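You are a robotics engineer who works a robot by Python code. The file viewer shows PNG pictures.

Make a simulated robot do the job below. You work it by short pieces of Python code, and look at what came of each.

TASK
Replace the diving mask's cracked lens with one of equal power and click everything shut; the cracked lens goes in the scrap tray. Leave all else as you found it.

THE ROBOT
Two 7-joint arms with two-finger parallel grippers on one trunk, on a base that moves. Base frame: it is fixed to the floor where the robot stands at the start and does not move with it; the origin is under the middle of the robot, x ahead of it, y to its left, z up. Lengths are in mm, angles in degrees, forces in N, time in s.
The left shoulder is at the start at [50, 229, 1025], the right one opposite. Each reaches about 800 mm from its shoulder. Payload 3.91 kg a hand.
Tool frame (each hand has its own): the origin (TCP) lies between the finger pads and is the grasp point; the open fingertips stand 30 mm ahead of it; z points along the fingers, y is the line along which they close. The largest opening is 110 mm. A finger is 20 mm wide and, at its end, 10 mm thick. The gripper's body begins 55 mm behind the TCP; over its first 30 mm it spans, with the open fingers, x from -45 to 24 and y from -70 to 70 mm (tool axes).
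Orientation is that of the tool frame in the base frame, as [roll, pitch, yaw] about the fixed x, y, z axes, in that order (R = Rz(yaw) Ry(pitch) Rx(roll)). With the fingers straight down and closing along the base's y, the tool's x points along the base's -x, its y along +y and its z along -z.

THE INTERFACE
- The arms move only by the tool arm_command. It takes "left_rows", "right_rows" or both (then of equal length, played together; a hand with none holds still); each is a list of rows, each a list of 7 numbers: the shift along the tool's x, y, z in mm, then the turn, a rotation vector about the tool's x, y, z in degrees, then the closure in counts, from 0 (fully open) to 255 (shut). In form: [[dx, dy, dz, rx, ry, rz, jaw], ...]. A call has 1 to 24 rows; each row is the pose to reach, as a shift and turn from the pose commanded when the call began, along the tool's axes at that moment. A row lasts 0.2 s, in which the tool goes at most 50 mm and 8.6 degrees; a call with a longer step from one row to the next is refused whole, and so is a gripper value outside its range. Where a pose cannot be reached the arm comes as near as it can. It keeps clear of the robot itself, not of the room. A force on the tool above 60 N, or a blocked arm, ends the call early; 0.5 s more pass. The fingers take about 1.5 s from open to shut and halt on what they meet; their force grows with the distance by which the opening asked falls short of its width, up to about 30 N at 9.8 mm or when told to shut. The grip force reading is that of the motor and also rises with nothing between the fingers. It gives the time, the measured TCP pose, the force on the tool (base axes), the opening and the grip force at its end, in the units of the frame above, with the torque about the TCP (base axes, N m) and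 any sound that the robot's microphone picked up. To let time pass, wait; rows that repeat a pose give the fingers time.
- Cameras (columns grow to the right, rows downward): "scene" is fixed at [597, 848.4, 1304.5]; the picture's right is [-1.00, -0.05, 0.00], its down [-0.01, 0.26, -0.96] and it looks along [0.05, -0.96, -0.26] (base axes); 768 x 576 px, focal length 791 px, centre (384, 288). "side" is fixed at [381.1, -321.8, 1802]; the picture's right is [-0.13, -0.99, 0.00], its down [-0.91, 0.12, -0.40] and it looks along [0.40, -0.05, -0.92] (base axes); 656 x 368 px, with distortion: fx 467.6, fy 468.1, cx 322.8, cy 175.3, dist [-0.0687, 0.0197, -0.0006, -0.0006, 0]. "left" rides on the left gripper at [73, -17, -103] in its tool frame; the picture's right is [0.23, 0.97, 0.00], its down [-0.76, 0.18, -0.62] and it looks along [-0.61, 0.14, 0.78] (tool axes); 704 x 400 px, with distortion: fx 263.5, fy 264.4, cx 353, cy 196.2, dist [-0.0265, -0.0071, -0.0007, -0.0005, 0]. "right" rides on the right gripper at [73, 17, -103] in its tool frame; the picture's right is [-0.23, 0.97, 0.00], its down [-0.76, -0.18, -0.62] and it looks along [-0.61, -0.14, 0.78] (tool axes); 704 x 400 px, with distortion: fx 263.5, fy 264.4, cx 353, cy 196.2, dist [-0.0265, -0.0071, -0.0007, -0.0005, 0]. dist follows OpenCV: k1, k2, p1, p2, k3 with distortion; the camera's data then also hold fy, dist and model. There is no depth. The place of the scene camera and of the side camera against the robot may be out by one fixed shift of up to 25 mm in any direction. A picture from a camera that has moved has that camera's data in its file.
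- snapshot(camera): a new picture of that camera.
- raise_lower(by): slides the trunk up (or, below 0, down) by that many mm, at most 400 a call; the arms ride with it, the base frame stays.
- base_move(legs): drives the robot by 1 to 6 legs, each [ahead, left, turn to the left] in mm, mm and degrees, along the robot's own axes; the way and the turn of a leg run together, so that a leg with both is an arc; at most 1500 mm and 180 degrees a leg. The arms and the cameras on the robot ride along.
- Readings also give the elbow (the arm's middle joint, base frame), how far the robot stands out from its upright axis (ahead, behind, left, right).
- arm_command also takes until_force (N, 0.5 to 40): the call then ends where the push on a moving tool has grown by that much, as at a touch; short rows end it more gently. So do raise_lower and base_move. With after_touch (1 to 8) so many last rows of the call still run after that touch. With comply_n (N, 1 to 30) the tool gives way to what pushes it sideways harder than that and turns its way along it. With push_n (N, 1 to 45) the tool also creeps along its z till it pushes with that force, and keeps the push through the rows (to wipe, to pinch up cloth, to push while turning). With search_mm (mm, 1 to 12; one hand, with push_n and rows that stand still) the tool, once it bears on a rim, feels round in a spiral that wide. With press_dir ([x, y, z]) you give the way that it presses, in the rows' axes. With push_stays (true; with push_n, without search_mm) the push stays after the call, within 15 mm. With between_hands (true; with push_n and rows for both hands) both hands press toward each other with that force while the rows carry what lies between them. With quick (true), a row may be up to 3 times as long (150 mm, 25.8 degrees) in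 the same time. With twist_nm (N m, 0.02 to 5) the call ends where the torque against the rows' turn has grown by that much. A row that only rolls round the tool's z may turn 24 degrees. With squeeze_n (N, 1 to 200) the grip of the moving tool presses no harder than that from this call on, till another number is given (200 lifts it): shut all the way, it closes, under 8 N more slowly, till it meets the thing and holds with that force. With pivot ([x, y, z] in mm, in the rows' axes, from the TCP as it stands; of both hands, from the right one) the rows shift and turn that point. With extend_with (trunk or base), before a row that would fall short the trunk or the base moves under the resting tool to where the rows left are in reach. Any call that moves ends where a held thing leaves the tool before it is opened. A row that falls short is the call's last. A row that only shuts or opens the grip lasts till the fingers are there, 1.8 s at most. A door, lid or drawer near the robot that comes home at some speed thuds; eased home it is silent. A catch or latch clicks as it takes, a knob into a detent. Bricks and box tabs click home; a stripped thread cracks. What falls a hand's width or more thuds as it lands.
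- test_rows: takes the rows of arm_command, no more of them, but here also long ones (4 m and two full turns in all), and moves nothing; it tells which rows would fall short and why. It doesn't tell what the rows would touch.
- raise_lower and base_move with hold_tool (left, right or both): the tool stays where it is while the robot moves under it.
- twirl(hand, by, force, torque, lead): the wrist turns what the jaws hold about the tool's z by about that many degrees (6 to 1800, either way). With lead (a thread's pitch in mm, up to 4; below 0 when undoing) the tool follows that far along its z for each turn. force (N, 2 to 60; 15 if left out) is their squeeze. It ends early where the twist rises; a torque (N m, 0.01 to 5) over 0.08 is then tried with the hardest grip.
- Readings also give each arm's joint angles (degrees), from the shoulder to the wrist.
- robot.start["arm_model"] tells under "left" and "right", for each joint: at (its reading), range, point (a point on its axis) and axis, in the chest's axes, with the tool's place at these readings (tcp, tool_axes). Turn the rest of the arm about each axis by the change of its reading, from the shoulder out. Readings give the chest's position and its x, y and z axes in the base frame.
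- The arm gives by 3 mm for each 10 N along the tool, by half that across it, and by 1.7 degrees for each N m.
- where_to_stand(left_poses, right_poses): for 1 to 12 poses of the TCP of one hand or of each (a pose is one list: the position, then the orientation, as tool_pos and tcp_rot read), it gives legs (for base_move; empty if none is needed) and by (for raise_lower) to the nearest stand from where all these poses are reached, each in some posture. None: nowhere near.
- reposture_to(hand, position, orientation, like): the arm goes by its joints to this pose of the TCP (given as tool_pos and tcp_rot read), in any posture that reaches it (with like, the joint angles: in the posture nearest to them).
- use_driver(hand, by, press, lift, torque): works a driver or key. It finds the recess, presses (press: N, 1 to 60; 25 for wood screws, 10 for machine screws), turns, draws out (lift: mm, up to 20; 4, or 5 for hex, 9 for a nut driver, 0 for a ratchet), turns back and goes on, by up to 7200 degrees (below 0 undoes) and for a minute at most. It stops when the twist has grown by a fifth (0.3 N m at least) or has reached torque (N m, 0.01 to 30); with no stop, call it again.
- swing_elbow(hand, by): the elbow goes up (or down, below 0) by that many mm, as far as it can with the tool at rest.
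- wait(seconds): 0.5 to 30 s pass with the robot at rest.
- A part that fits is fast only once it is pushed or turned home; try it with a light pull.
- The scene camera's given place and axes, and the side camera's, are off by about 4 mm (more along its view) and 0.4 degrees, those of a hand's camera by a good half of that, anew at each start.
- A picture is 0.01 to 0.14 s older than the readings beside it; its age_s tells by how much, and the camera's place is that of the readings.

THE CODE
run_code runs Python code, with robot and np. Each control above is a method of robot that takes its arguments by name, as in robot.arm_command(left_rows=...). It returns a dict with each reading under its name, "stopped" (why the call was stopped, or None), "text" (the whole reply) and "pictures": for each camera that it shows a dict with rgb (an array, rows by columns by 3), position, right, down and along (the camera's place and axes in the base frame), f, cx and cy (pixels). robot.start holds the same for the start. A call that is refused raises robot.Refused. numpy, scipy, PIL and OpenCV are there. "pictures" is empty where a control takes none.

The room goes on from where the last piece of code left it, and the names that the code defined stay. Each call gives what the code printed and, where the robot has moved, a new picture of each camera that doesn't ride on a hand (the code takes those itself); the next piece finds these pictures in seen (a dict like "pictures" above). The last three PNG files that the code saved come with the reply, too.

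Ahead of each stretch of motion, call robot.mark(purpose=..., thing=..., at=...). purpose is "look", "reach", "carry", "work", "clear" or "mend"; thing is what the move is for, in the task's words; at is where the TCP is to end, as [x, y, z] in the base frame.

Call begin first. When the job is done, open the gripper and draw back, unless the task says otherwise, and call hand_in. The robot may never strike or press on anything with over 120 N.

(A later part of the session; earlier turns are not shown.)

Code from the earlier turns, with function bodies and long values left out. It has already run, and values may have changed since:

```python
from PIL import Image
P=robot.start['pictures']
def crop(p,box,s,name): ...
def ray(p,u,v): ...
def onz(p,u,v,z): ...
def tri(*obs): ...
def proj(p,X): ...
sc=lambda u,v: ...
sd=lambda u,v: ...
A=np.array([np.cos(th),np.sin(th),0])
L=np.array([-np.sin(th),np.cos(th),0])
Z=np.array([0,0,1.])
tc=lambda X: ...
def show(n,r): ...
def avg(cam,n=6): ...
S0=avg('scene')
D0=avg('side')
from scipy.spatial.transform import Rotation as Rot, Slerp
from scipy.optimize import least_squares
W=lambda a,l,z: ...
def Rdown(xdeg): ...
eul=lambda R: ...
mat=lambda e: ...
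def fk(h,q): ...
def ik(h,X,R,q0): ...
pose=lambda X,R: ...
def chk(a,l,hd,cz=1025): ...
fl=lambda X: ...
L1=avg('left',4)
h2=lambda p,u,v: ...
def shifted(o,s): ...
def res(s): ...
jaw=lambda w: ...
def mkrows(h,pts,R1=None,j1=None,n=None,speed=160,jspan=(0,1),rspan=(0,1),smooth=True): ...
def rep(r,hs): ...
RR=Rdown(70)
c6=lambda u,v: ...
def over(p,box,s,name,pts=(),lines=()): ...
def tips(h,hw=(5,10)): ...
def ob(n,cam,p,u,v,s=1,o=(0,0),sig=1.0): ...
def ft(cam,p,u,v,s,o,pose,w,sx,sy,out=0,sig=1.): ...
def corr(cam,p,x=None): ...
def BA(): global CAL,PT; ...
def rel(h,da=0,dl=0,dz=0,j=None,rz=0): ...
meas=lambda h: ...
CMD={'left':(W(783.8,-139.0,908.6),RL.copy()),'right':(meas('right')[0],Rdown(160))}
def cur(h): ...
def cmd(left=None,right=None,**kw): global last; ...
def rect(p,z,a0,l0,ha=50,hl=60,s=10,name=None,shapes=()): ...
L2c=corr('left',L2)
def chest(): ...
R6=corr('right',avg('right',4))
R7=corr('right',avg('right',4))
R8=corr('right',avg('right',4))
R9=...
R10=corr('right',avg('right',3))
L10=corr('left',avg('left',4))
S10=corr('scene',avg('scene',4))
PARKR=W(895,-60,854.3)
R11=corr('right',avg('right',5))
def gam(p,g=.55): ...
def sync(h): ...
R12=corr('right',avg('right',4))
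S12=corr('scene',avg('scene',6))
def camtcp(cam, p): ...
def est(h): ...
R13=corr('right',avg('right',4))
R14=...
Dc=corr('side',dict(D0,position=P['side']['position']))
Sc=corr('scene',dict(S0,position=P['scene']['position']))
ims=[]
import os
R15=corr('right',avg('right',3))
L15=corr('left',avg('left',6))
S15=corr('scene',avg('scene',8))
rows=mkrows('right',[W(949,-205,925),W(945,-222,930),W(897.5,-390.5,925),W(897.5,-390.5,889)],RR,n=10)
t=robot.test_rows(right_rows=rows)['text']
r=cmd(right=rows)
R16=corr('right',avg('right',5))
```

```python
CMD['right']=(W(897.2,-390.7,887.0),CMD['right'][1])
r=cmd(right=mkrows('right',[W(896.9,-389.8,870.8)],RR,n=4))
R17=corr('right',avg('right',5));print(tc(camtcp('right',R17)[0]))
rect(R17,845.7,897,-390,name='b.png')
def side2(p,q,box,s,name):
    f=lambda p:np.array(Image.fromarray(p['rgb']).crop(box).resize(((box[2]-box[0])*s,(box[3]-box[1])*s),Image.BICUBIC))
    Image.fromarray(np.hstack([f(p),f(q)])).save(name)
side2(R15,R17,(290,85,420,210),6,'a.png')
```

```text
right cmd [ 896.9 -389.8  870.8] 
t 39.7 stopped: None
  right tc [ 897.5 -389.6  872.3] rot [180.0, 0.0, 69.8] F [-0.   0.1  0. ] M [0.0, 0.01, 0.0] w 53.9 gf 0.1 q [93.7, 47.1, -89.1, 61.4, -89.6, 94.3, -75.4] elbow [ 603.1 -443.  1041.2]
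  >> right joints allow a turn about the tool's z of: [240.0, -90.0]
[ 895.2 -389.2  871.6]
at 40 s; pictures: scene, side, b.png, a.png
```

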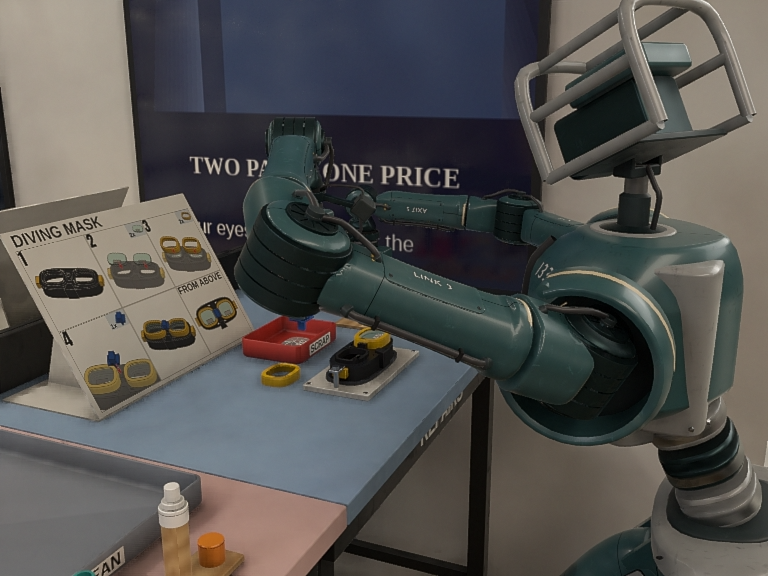

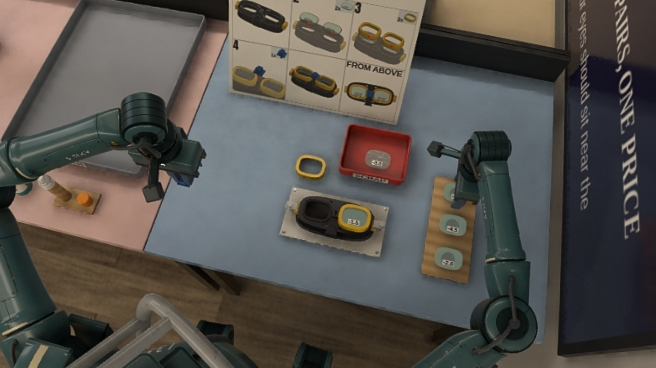

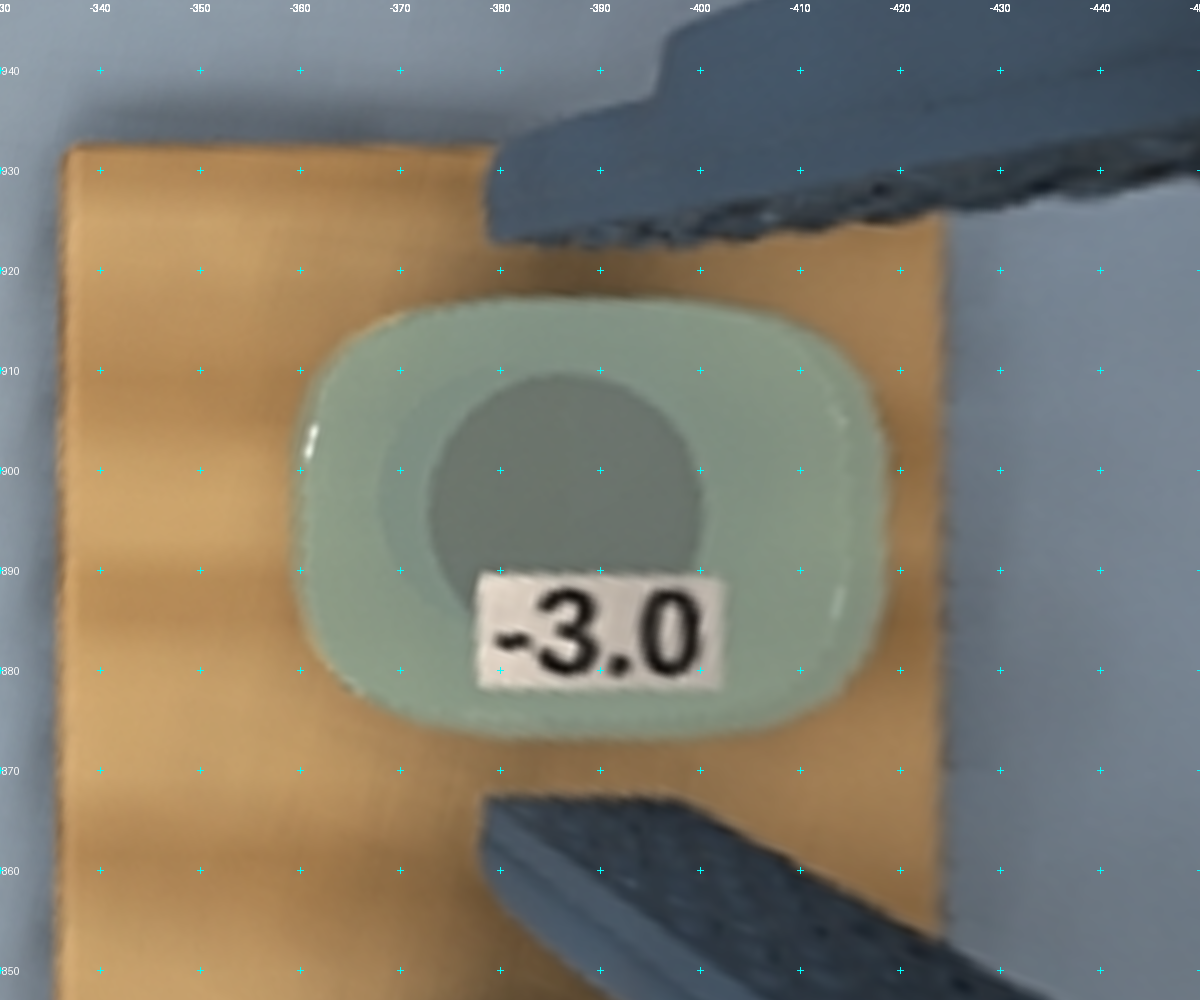

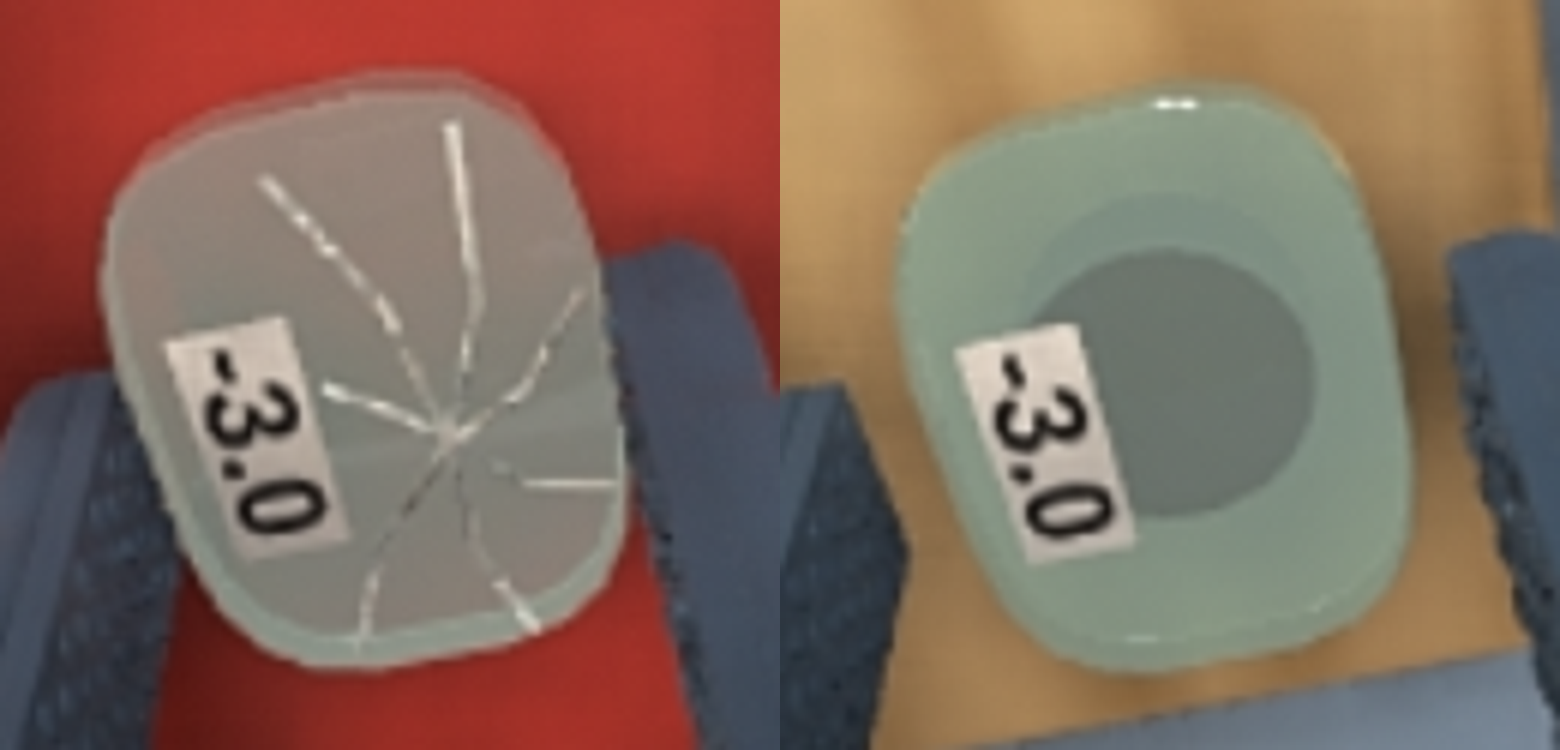

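```python
r=cmd(right=[rel('right',.2,0,-.8,round(jaw(49))),rel('right',.2,0,-.8,255),rel('right',.2,0,-.8,255)],squeeze_n=14)
R18=corr('right',avg('right',4))
assert 41<r['right_grip_width']<45
robot.mark(purpose='carry',thing="spare lens -3.0",at=fl(W(783.6,-99.3,897.5)))
rows=mkrows('right',[W(897,-389.8,932),W(880,-345,936),W(790,-116,936),W(783.6,-99.3,928),W(783.6,-99.3,908)],RR,n=13)
t=robot.test_rows(right_rows=rows)['text'];print(t);assert 'every row' in t
r=cmd(right=rows)
R19=corr('right',avg('right',5));S19=corr('scene',avg('scene',6));L19=corr('left',avg('left',4));print(tc(camtcp('right',R19)[0]))
side2(gam(R14),gam(R19),(280,50,430,230),5,'a.png');crop(gam(S19),(325,320,385,375),18,'c.png')
```

```text
right cmd [ 897.1 -389.8  870. ] 
t 41.0 stopped: None
  right tc [ 897.4 -389.8  872.2] rot [180.0, 0.1, 69.8] F [ 0.3 -0.8  0.2] M [0.01, -0.01, 0.01] w 43.0 gf 11.5 q [93.7, 47.1, -89.1, 61.4, -89.6, 94.3, -75.4] elbow [ 603.1 -443.  1041.2]
  >> left_mean force: [0.48, -0.12, -0.13]
  >> right_mean force: [-0.15, -0.04, 0.07]
  >> right joints allow a turn about the tool's z of: [240.0, -90.0]
every row is in reach
right cmd [783.6 -99.3 908. ] 
t 44.0 stopped: None
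  right tc [783.5 -99.1 910.2] rot [180.0, 0.1, 69.8] F [0.6 0.2 0. ] M [0.01, 0.01, -0.01] w 42.8 gf 12.2 q [98.4, 29.7, -87.4, 97.1, -82.0, 95.8, -21.8] elbow [ 650.4 -368.3 1066.1]
  >> right joints allow a turn about the tool's z of: [220.0, -150.0]
[782.9 -99.4 908.4]
at 44 s; pictures: scene, side, a.png, c.png
```

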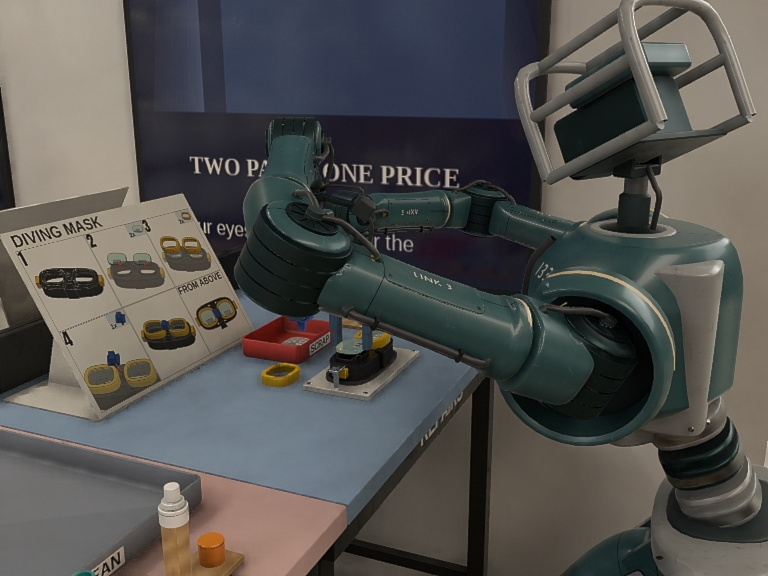

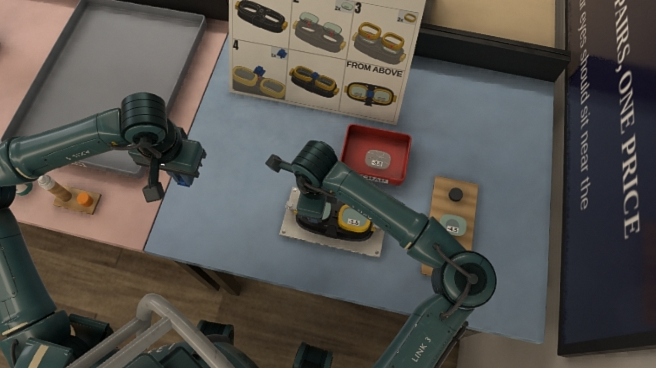

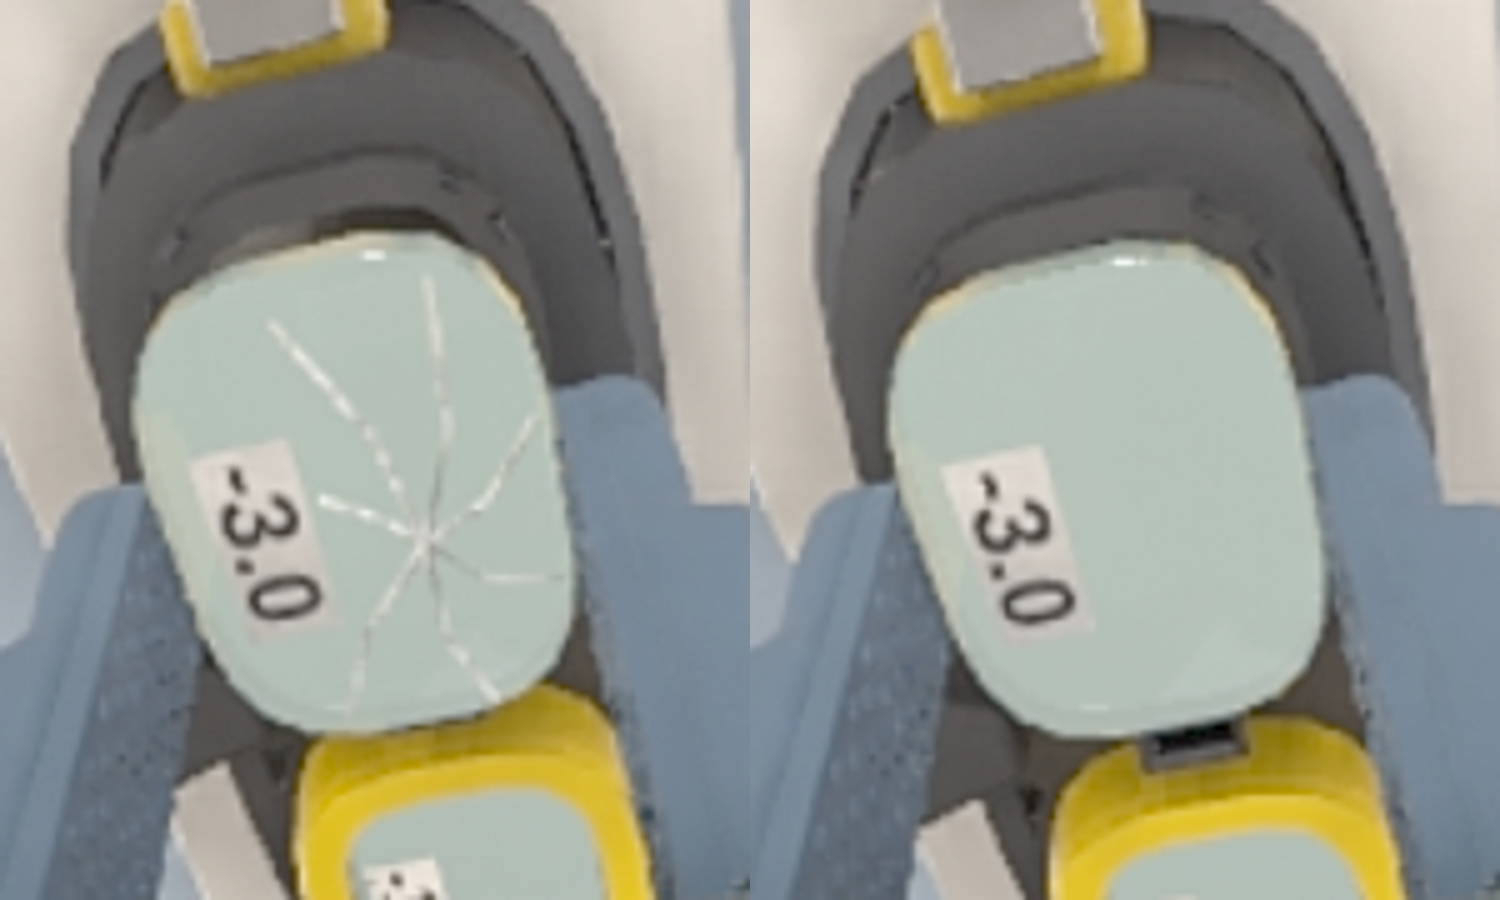

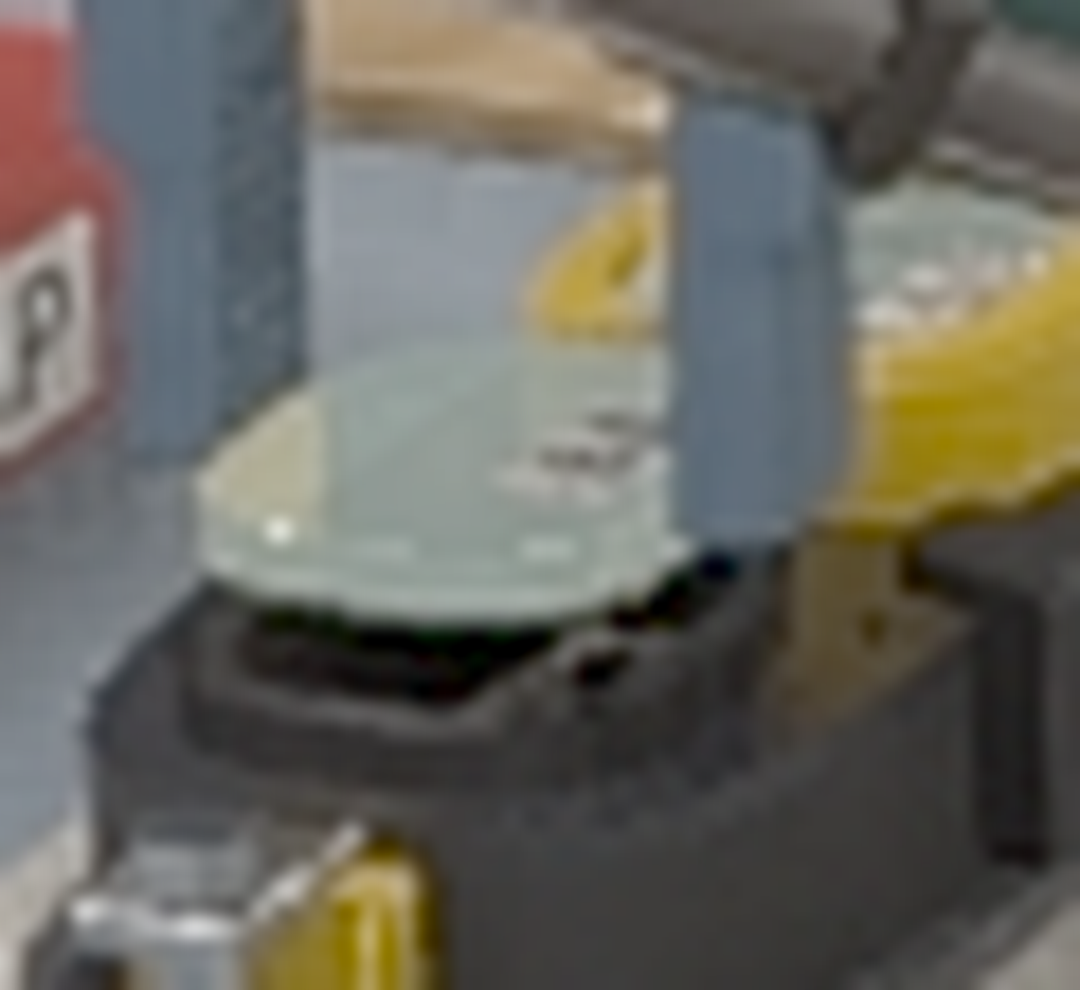

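```python
from scipy.ndimage import map_coordinates, gaussian_filter
def samp(p,X,g):
    uv=proj(p,X);return np.stack([map_coordinates(g[...,k],[uv[:,1],uv[:,0]],order=1,mode='nearest') for k in range(3)],1)
def grid(a0,a1,l0,l1,z,st=.7):
    aa,ll=np.meshgrid(np.arange(a0,a1,st),np.arange(l0,l1,st));return aa.reshape(-1,1)*A+ll.reshape(-1,1)*L+z*Z
def reg(ref,p,patches,yaw=False,ctr=None):
    """shift d (a,l,z) such that things at X in ref are seen at X+d in p"""
    x=np.zeros(4 if yaw else 3)
    for sg in (2,.8):
        g0=gaussian_filter((ref['rgb']/255.)**.7,(sg,sg,0));g1=gaussian_filter((p['rgb']/255.)**.7,(sg,sg,0))
        nz=lambda v:(v-v.mean(0))/v.std()
        T=[nz(samp(ref,X,g0)) for X in patches]
        def f(d):
            e=[]
            for X,t in zip(patches,T):
                Y=X if not yaw else (X-ctr)@Rot.from_euler('z',d[3],degrees=True).as_matrix().T+ctr
                e.append((nz(samp(p,Y+W(*d[:3]),g1))-t).ravel())
            return np.concatenate(e)
        s=least_squares(lambda y:f(y-100),x+100,diff_step=1e-3,loss='soft_l1',f_scale=.2);x=s.x-100
    return x.round(2),round(float(np.sqrt(np.mean(s.fun**2))),3)
MASK=[grid(762,803,-205,-160,875),grid(772,800,-61,-52,855),grid(728,750,-72,-45,831,1),grid(818,845,-80,-50,830,1)]
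for n,p in [('R12',R12),('R14',R14),('R11',R11),('R8',R8),('R9',R9),('R19',R19)]:
    d,e=reg(R13,p,MASK);print(n,d,e,'hand in R13 terms',(tc(camtcp('right',p)[0])-d).round(1))
print('R13',tc(camtcp('right',R13)[0]))
# lens in hand: same camera pose, other picture
print('label',reg(R13,dict(R13,rgb=R19['rgb']),[grid(764.5,779,-113,-84,872.5,.4)],True,W(783.5,-98.5,872.5)))
print('label old',reg(R13,dict(R13,rgb=R14['rgb']),[grid(764.5,779,-113,-84,872.5,.4)],True,W(783.5,-98.5,872.5)))
```

```text
R12 [-0.84 -0.68 -0.29] 0.065 hand in R13 terms [784.1 -99.6 897.3]
R14 [-0.11 -6.83 12.94] 0.465 hand in R13 terms [783.5 -92.5 903.7]
R11 [-0.1  -7.92  9.21] 0.449 hand in R13 terms [783.7 -89.7 906. ]
R8 [-0.17 -2.31 -6.96] 0.371 hand in R13 terms [783.8 -96.5 899.5]
R9 [ 2.09 -5.94 20.  ] 0.587 hand in R13 terms [781.5 -91.9 903.9]
R19 [-0.5  -2.51  8.72] 0.427 hand in R13 terms [783.4 -96.9 899.7]
R13 [783.9 -98.8 897.8]
label (array([ 0.08, -0.86, -0.31,  0.25]), 0.231)
label old (array([0.01, 0.03, 0.04, 0.07]), 0.224)
at 44 s; pictures: none, as the robot has not moved
```

```python
box=lambda a0,a1,l0,l1,z:[W(a0,l0,z),W(a1,l0,z),W(a1,l1,z),W(a0,l1,z),W(a0,l0,z)]
B=[(762,803,-205,-160,875),(772,800,-61,-52,855),(728,750,-72,-45,831),(818,845,-80,-50,830)]
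over(R13,(180,0,520,300),3,'a.png',lines=[box(*b) for b in B]);over(R19,(180,0,520,300),3,'b.png',lines=[box(*b) for b in B])
```

```text
at 44 s; pictures: a.png, b.png
```

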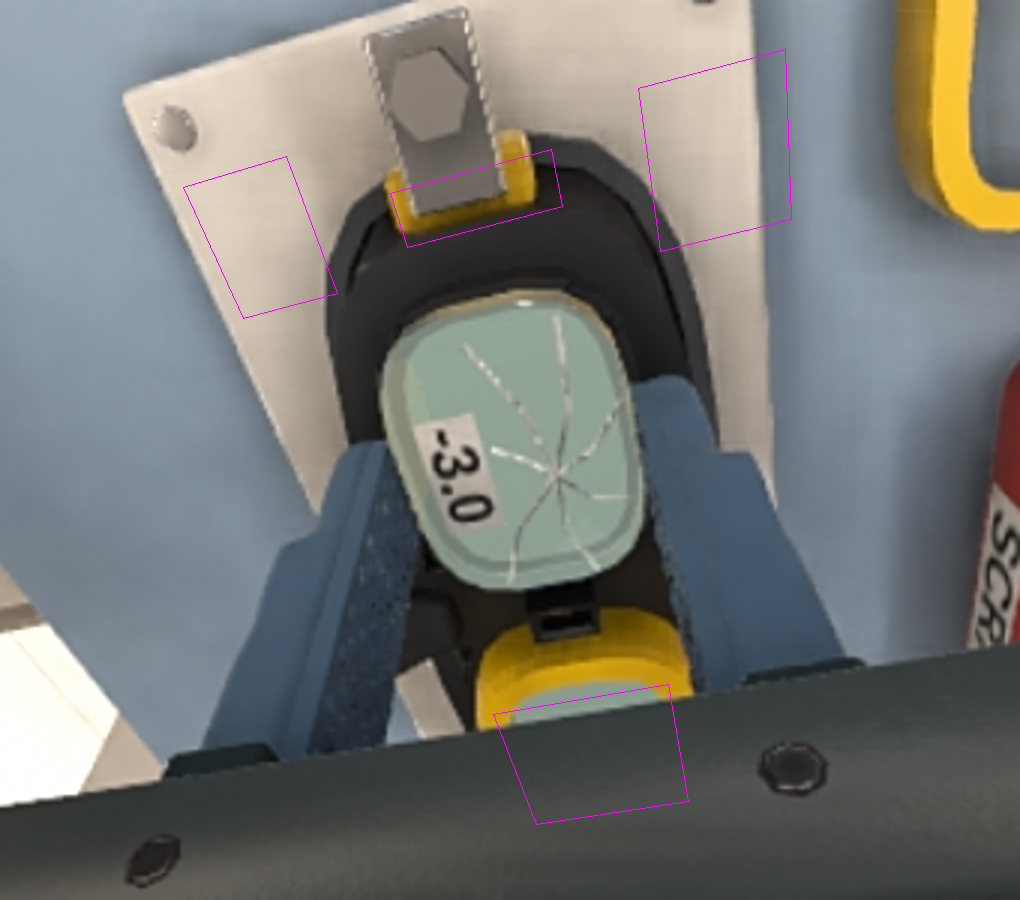

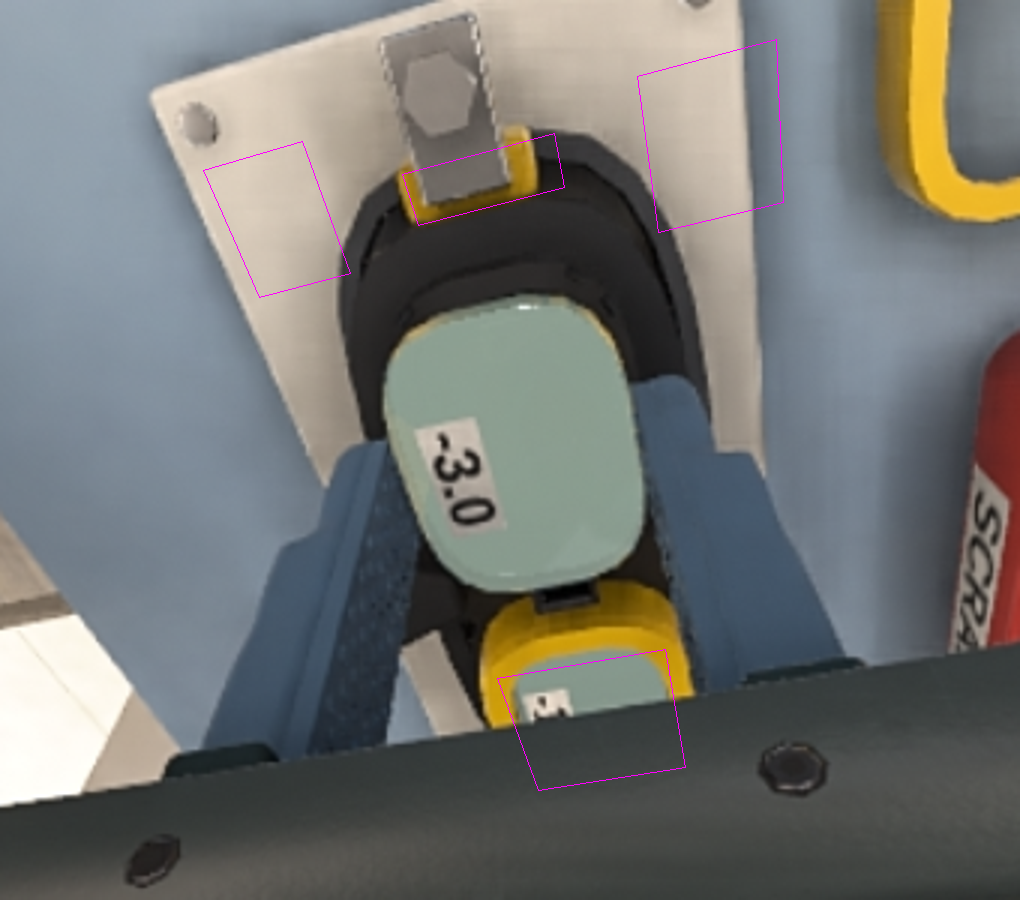

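```python
MASK=[grid(764,802,-160,-151,876,.5),grid(768,799,-63,-50,854),grid(718,745,-60,-24,830,1),grid(828,846,-80,-50,829.5,1)]
for n,p in [('R12',R12),('R14',R14),('R11',R11),('R7',R7),('R8',R8),('R19',R19)]:
    d,e=reg(R13,p,MASK);d2,e2=reg(R13,p,MASK,True,W(783.5,-98.5,872.5));t=tc(camtcp('right',p)[0])
    print(n,d,e,'hand in R13 terms',(t-d).round(1),'| with yaw',d2,e2,(t-d2[:3]).round(1))
print('outline',reg(R14,dict(R14,rgb=R19['rgb']),[grid(762,804,-85,-66,891,.5),grid(764.5,779,-113,-84,891,.4),grid(765,775,-130,-118,891,.5)]))
```

```text
R12 [-0.9  -0.69 -0.83] 0.101 hand in R13 terms [784.2 -99.6 897.8] | with yaw [-0.82 -0.64 -0.8   0.12] 0.098 [784.1 -99.7 897.8]
R14 [-0.9  -0.28 -0.2 ] 0.123 hand in R13 terms [784.3 -99.  916.8] | with yaw [-0.8  -0.22 -0.16  0.14] 0.12 [784.2 -99.1 916.8]
R11 [-0.34 -1.36 -1.26] 0.12 hand in R13 terms [783.9 -96.2 916.5] | with yaw [-0.34 -1.36 -1.26  0.01] 0.12 [783.9 -96.2 916.5]
R7 [-0.8   0.01 -1.19] 0.25 hand in R13 terms [781.7 -97.9 894.7] | with yaw [-0.78  0.03 -1.18  0.03] 0.25 [781.7 -97.9 894.7]
R8 [-0.91 -1.16 -2.35] 0.235 hand in R13 terms [784.5 -97.6 894.8] | with yaw [-0.82 -1.1  -2.3   0.11] 0.234 [784.4 -97.7 894.8]
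R19 [-0.81 -1.75 -0.84] 0.1 hand in R13 terms [783.7 -97.6 909.2] | with yaw [-0.77 -1.72 -0.82  0.06] 0.1 [783.7 -97.7 909.2]
outline (array([-0.01, -1.14, -0.71]), 0.181)
at 44 s; pictures: none, as the robot has not moved
```

```python
r=cmd(right=[rel('right',.15,-.1,-z) for z in (2.5,5,7,8.5,9.7,10.7,11.7,12.7,13.7)],until_force=3)
R20=corr('right',avg('right',5));S20=corr('scene',avg('scene',6))
d,e=reg(R13,R20,MASK);print(d,e,'hand in R13 terms',(tc(camtcp('right',R20)[0])-d).round(1))
print('label in hand',reg(R13,dict(R13,rgb=R20['rgb']),[grid(764.5,779,-113,-84,872.5,.4)],True,W(783.5,-98.5,872.5)))
side2(gam(R13),gam(R20),(280,50,430,230),5,'a.png');side2(gam(S12),gam(S20),(325,325,385,375),12,'c.png')
```

```text
right cmd [783.8 -99.4 894.3] (STOPPED: cmd stale)
t 46.5 stopped: stopped in row 9 (right hand): the force on the tool changed by as much as was asked; the commanded pose now lies on the row's line, as far along as the tool got
  right tc [784.1 -98.7 898.2] rot [180.0, 0.1, 69.8] F [0.8 0.1 0.6] M [-0.03, -0.04, 0.02] w 42.8 gf 11.8 q [97.4, 29.9, -88.0, 97.4, -83.1, 94.8, -21.9] elbow [ 651.3 -370.5 1060.8]
  >> right joints allow a turn about the tool's z of: [190.0, -150.0]
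  >> stopped in row 9 (right hand): the force on the tool changed by as much as was asked; the commanded pose now lies on the row's line, as far along as the tool got
[-1.5  -0.74 -0.86] 0.092 hand in R13 terms [784.3 -98.3 898.6]
label in hand (array([ 0.14, -0.72, -0.04,  0.2 ]), 0.107)
at 47 s; pictures: scene, side, a.png, c.png
```

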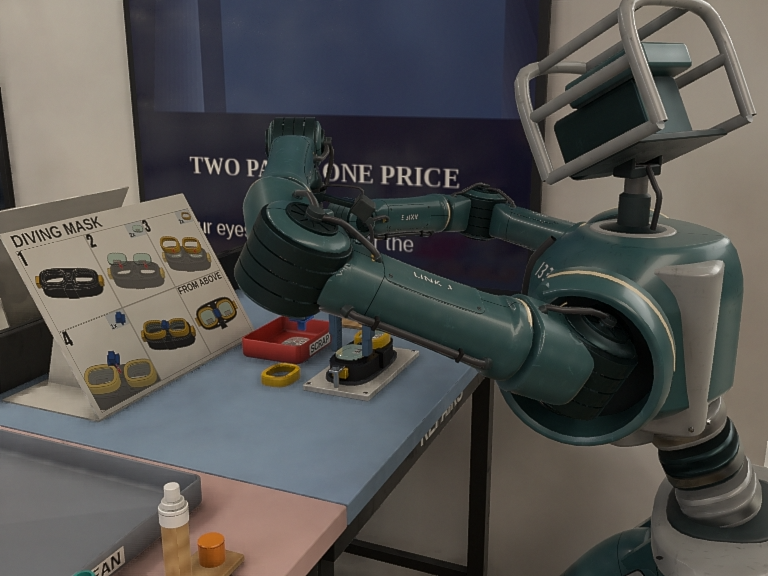

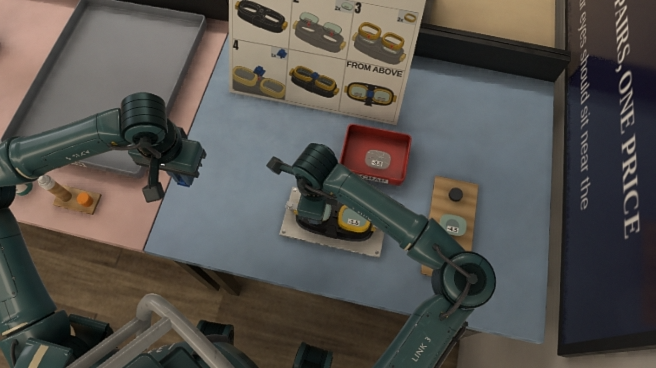

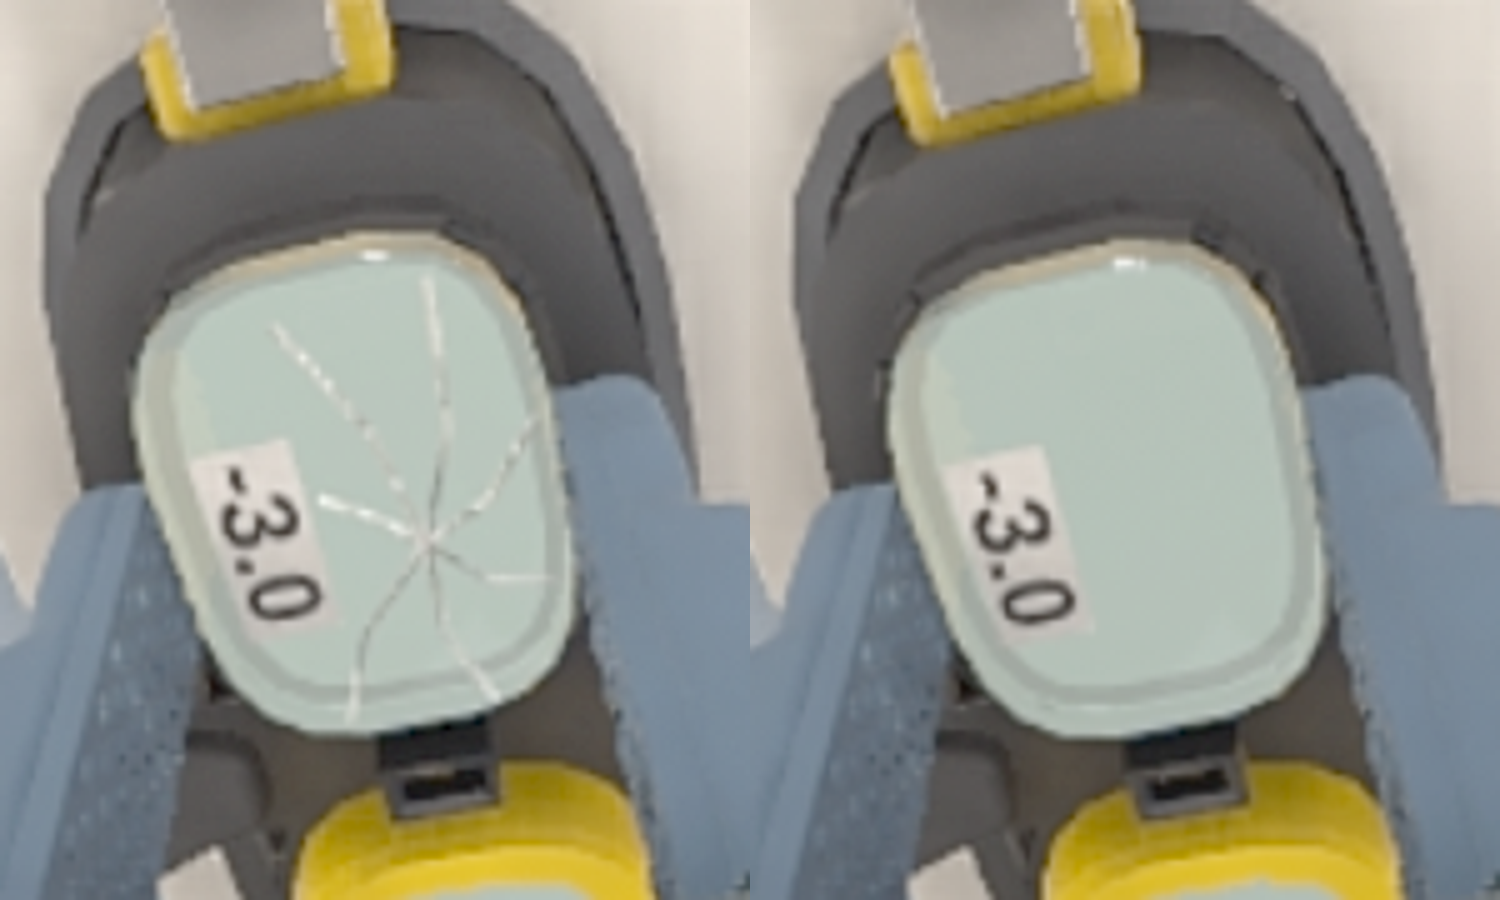

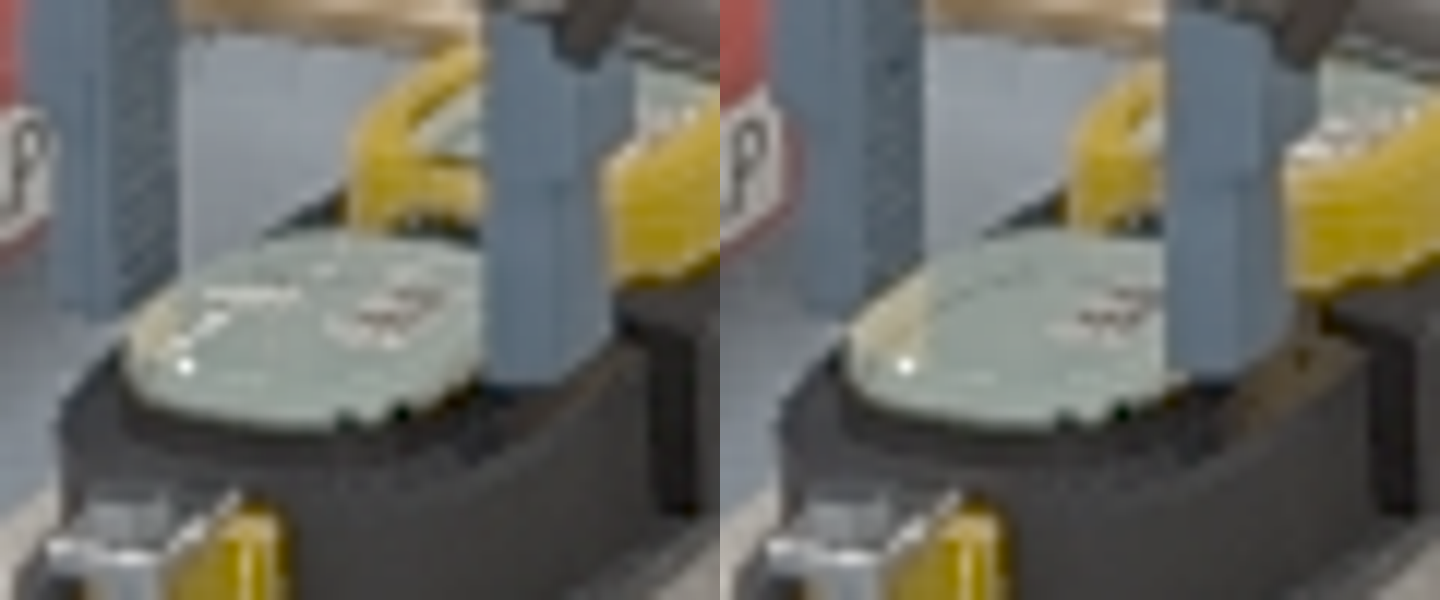

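```python
CMD['right']=(W(783.8,-99.4,897.4),CMD['right'][1])
robot.mark(purpose='clear',thing="spare lens -3.0",at=fl(W(783.8,-99.4,920)))
r=cmd(right=[rel('right',j=round(jaw(62)))])
R21=corr('right',avg('right',4))
print('label after release',reg(R20,dict(R20,rgb=R21['rgb']),[grid(763,778,-114,-85,871.7,.4)],True,W(783.5,-98.5,872.5)))
robot.mark(purpose='reach',thing="ring",at=fl(PARKR))
rows=mkrows('right',[W(783.8,-99.4,926),W(800,-93,930),W(895,-60,928),W(895,-60,880),PARKR],RR,n=11)
r=cmd(right=rows)
R22=corr('right',avg('right',4));S22=corr('scene',avg('scene',6));L22=corr('left',avg('left',5));print(tc(camtcp('right',R22)[0]))
side2(R10,R22,(260,60,450,230),4,'a.png');side2(gam(L10),gam(L22),(50,30,170,120),6,'b.png');side2(gam(S10),gam(S22),(325,325,385,375),12,'c.png')
print('ring in hand',reg(R10,dict(R10,rgb=R22['rgb']),[grid(872,917,-96,-29,836.5,.6)],True,W(894,-59,836)))
```

```text
right cmd [783.8 -99.4 897.4] 
t 47.3 stopped: None
  right tc [784.1 -98.7 898.2] rot [180.0, 0.1, 69.8] F [-0.5  0.1 -0.1] M [0.01, -0.01, 0.01] w 61.9 gf 0.0 q [97.4, 29.9, -88.0, 97.4, -83.1, 94.8, -21.9] elbow [ 651.3 -370.5 1060.8]
  >> left_mean force: [0.04, -0.02, -0.05]
  >> right_mean force: [-0.17, 0.47, -0.02]
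  >> right joints allow a turn about the tool's z of: [190.0, -150.0]
label after release (array([-0.27, -0.65, -1.19,  0.03]), 0.235)
right cmd [895.  -60.  854.3] 
t 49.9 stopped: None
  right tc [895.  -60.9 855.1] rot [179.9, 0.1, 69.8] F [ 0.3 -0.8 -0.2] M [-0.01, 0.0, -0.01] w 61.9 gf 0.1 q [92.6, 11.8, -90.5, 61.1, -88.0, 91.2, -40.5] elbow [ 685.5 -276.1 1037.6]
  >> right joints allow a turn about the tool's z of: [210.0, -130.0]
[894.8 -61.5 854.5]
ring in hand (array([-0.65,  2.46, -1.22, -0.09]), 0.127)
at 50 s; pictures: scene, side, a.png, b.png, c.png
```

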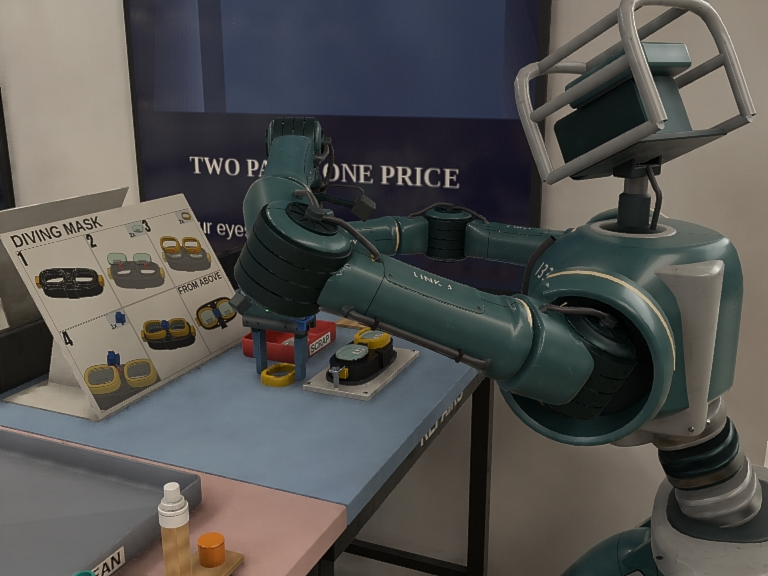

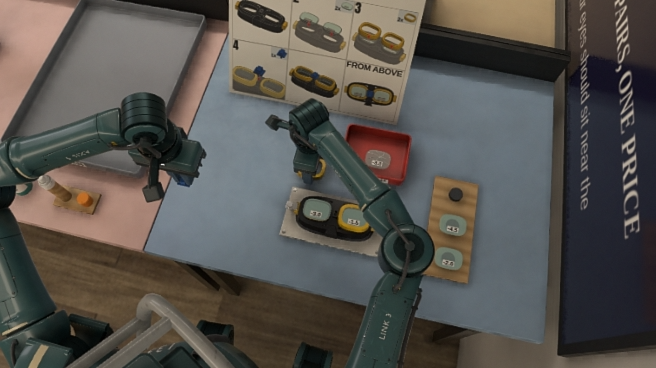

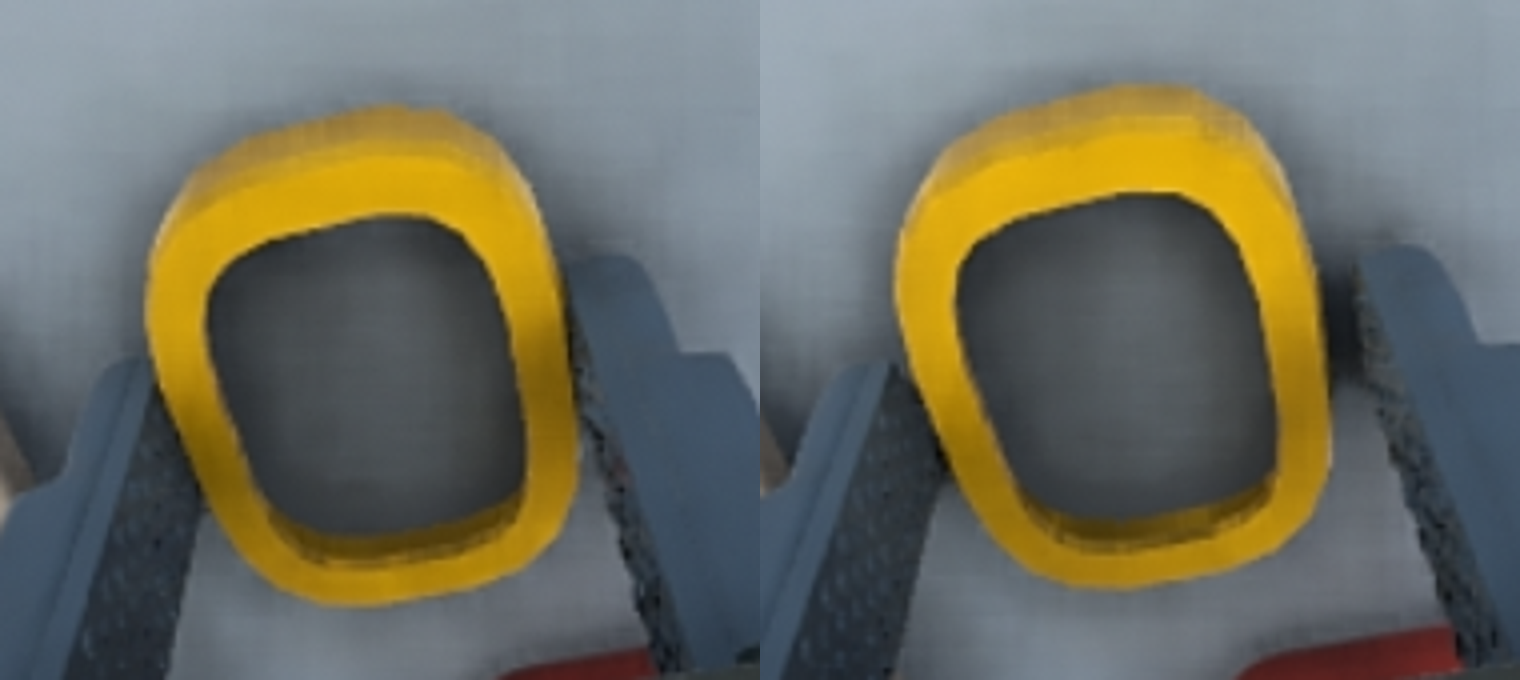

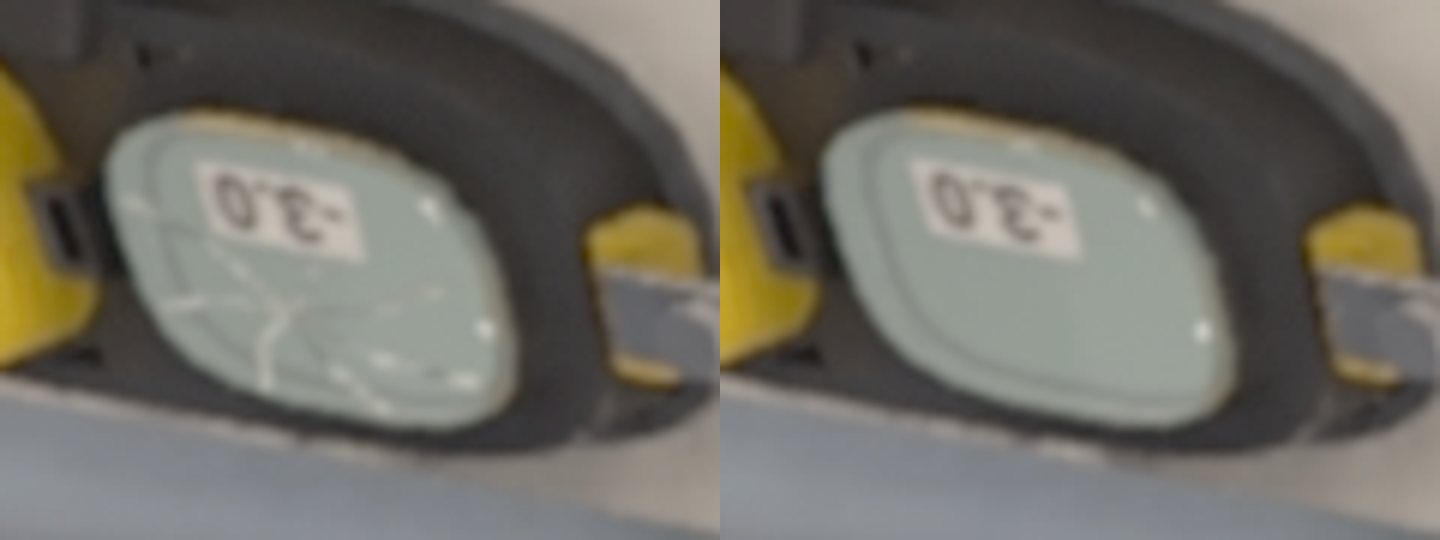

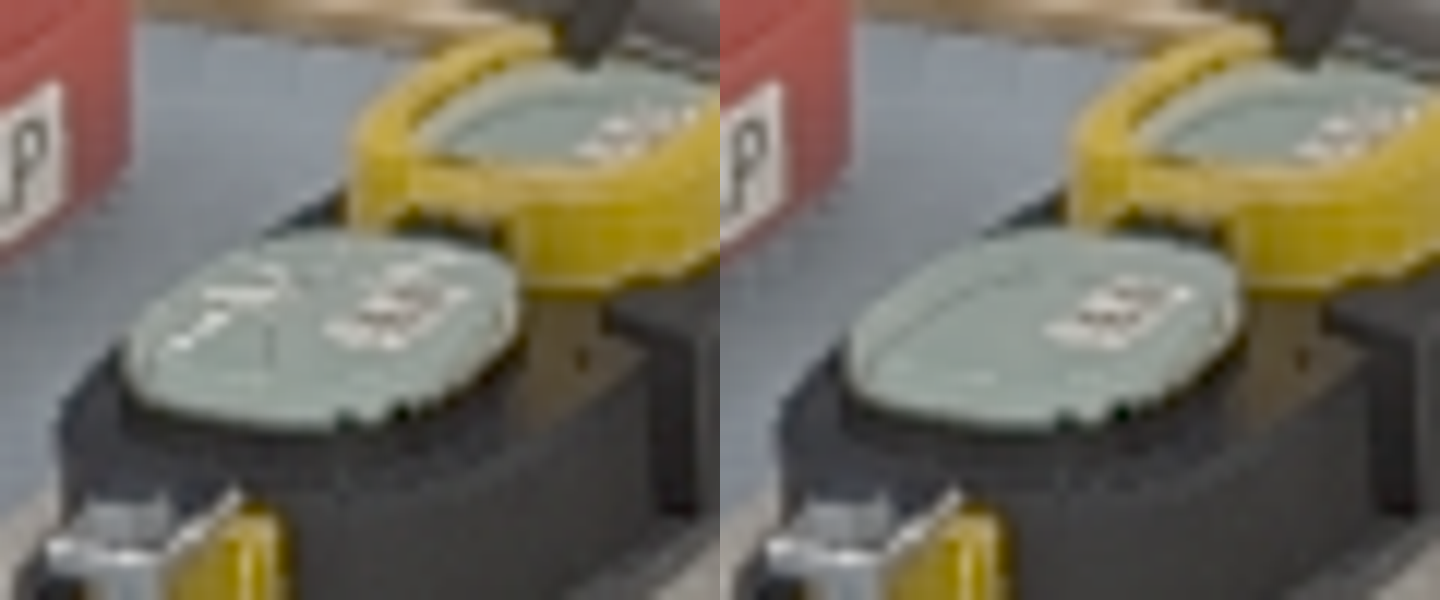

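```python
r=cmd(right=[rel('right',-.6,2.0,-1,round(jaw(57))),rel('right',-.6,2.0,-1,255),rel('right',-.6,2.0,-1,255)],squeeze_n=200)
assert 50<r['right_grip_width']<55
robot.mark(purpose='carry',thing="ring",at=fl(W(783.9,-98.8,894)))
rows=mkrows('right',[W(894.4,-58,934),W(797,-94,936),W(783.9,-98.8,930),W(783.9,-98.8,911)],RR,n=11)
r=cmd(right=rows)
R23=corr('right',avg('right',5));S23=corr('scene',avg('scene',6))
MASK2=MASK[1:]
for n,p in [('R8',R8),('R9',R9),('R20',R20),('R23',R23)]:
    d,e=reg(R13,p,MASK2);t=tc(camtcp('right',p)[0]);print(n,d,e,'hand in R13 terms',(t-d).round(1))
RP=[grid(770,797,-75,-68,876,.5),grid(770,797,-134,-127,876,.5)]
print('ring in hand vs R10',reg(R10,dict(R10,rgb=R23['rgb']),[grid(872,917,-96,-29,836.5,.6)],True,W(894,-59,836)))
side2(gam(R8),gam(R23),(260,40,450,240),4,'a.png');crop(gam(S23),(320,320,390,375),16,'c.png')
```

```text
right cmd [894.4 -58.  853.3] 
t 50.7 stopped: None
  right tc [894.1 -56.5 854.2] rot [180.0, 0.1, 69.8] F [ 0.4 -0.1  2.7] M [-0.01, 0.05, 0.01] w 52.9 gf 29.8 q [92.5, 11.5, -90.5, 61.2, -88.0, 91.2, -40.2] elbow [ 682.2 -273.6 1038.8]
  >> left_mean force: [0.31, 0.35, -0.32]
  >> right_mean force: [-0.11, -1.01, 2.14]
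  >> right joints allow a turn about the tool's z of: [210.0, -130.0]
right cmd [783.9 -98.8 911. ] 
t 53.3 stopped: None
  right tc [783.6 -99.7 912.5] rot [179.9, 0.1, 69.8] F [-0.2  0.7  0.5] M [0.0, 0.03, -0.01] w 52.9 gf 29.9 q [97.6, 29.7, -85.9, 97.1, -82.6, 96.9, -21.7] elbow [ 652.1 -367.7 1063.8]
  >> right joints allow a turn about the tool's z of: [220.0, -150.0]
R8 [-0.77 -1.15 -1.33] 0.141 hand in R13 terms [784.4 -97.6 893.8]
R9 [ 0.07 -1.03 -0.65] 0.137 hand in R13 terms [783.5 -96.8 924.6]
R20 [-1.48 -0.74 -0.72] 0.105 hand in R13 terms [784.3 -98.3 898.4]
R23 [-0.2  -0.3  -1.58] 0.122 hand in R13 terms [783.5 -98.  911.9]
ring in hand vs R10 (array([ 0.47,  4.2 ,  2.95, -1.52]), 0.867)
at 53 s; pictures: scene, side, a.png, c.png
```

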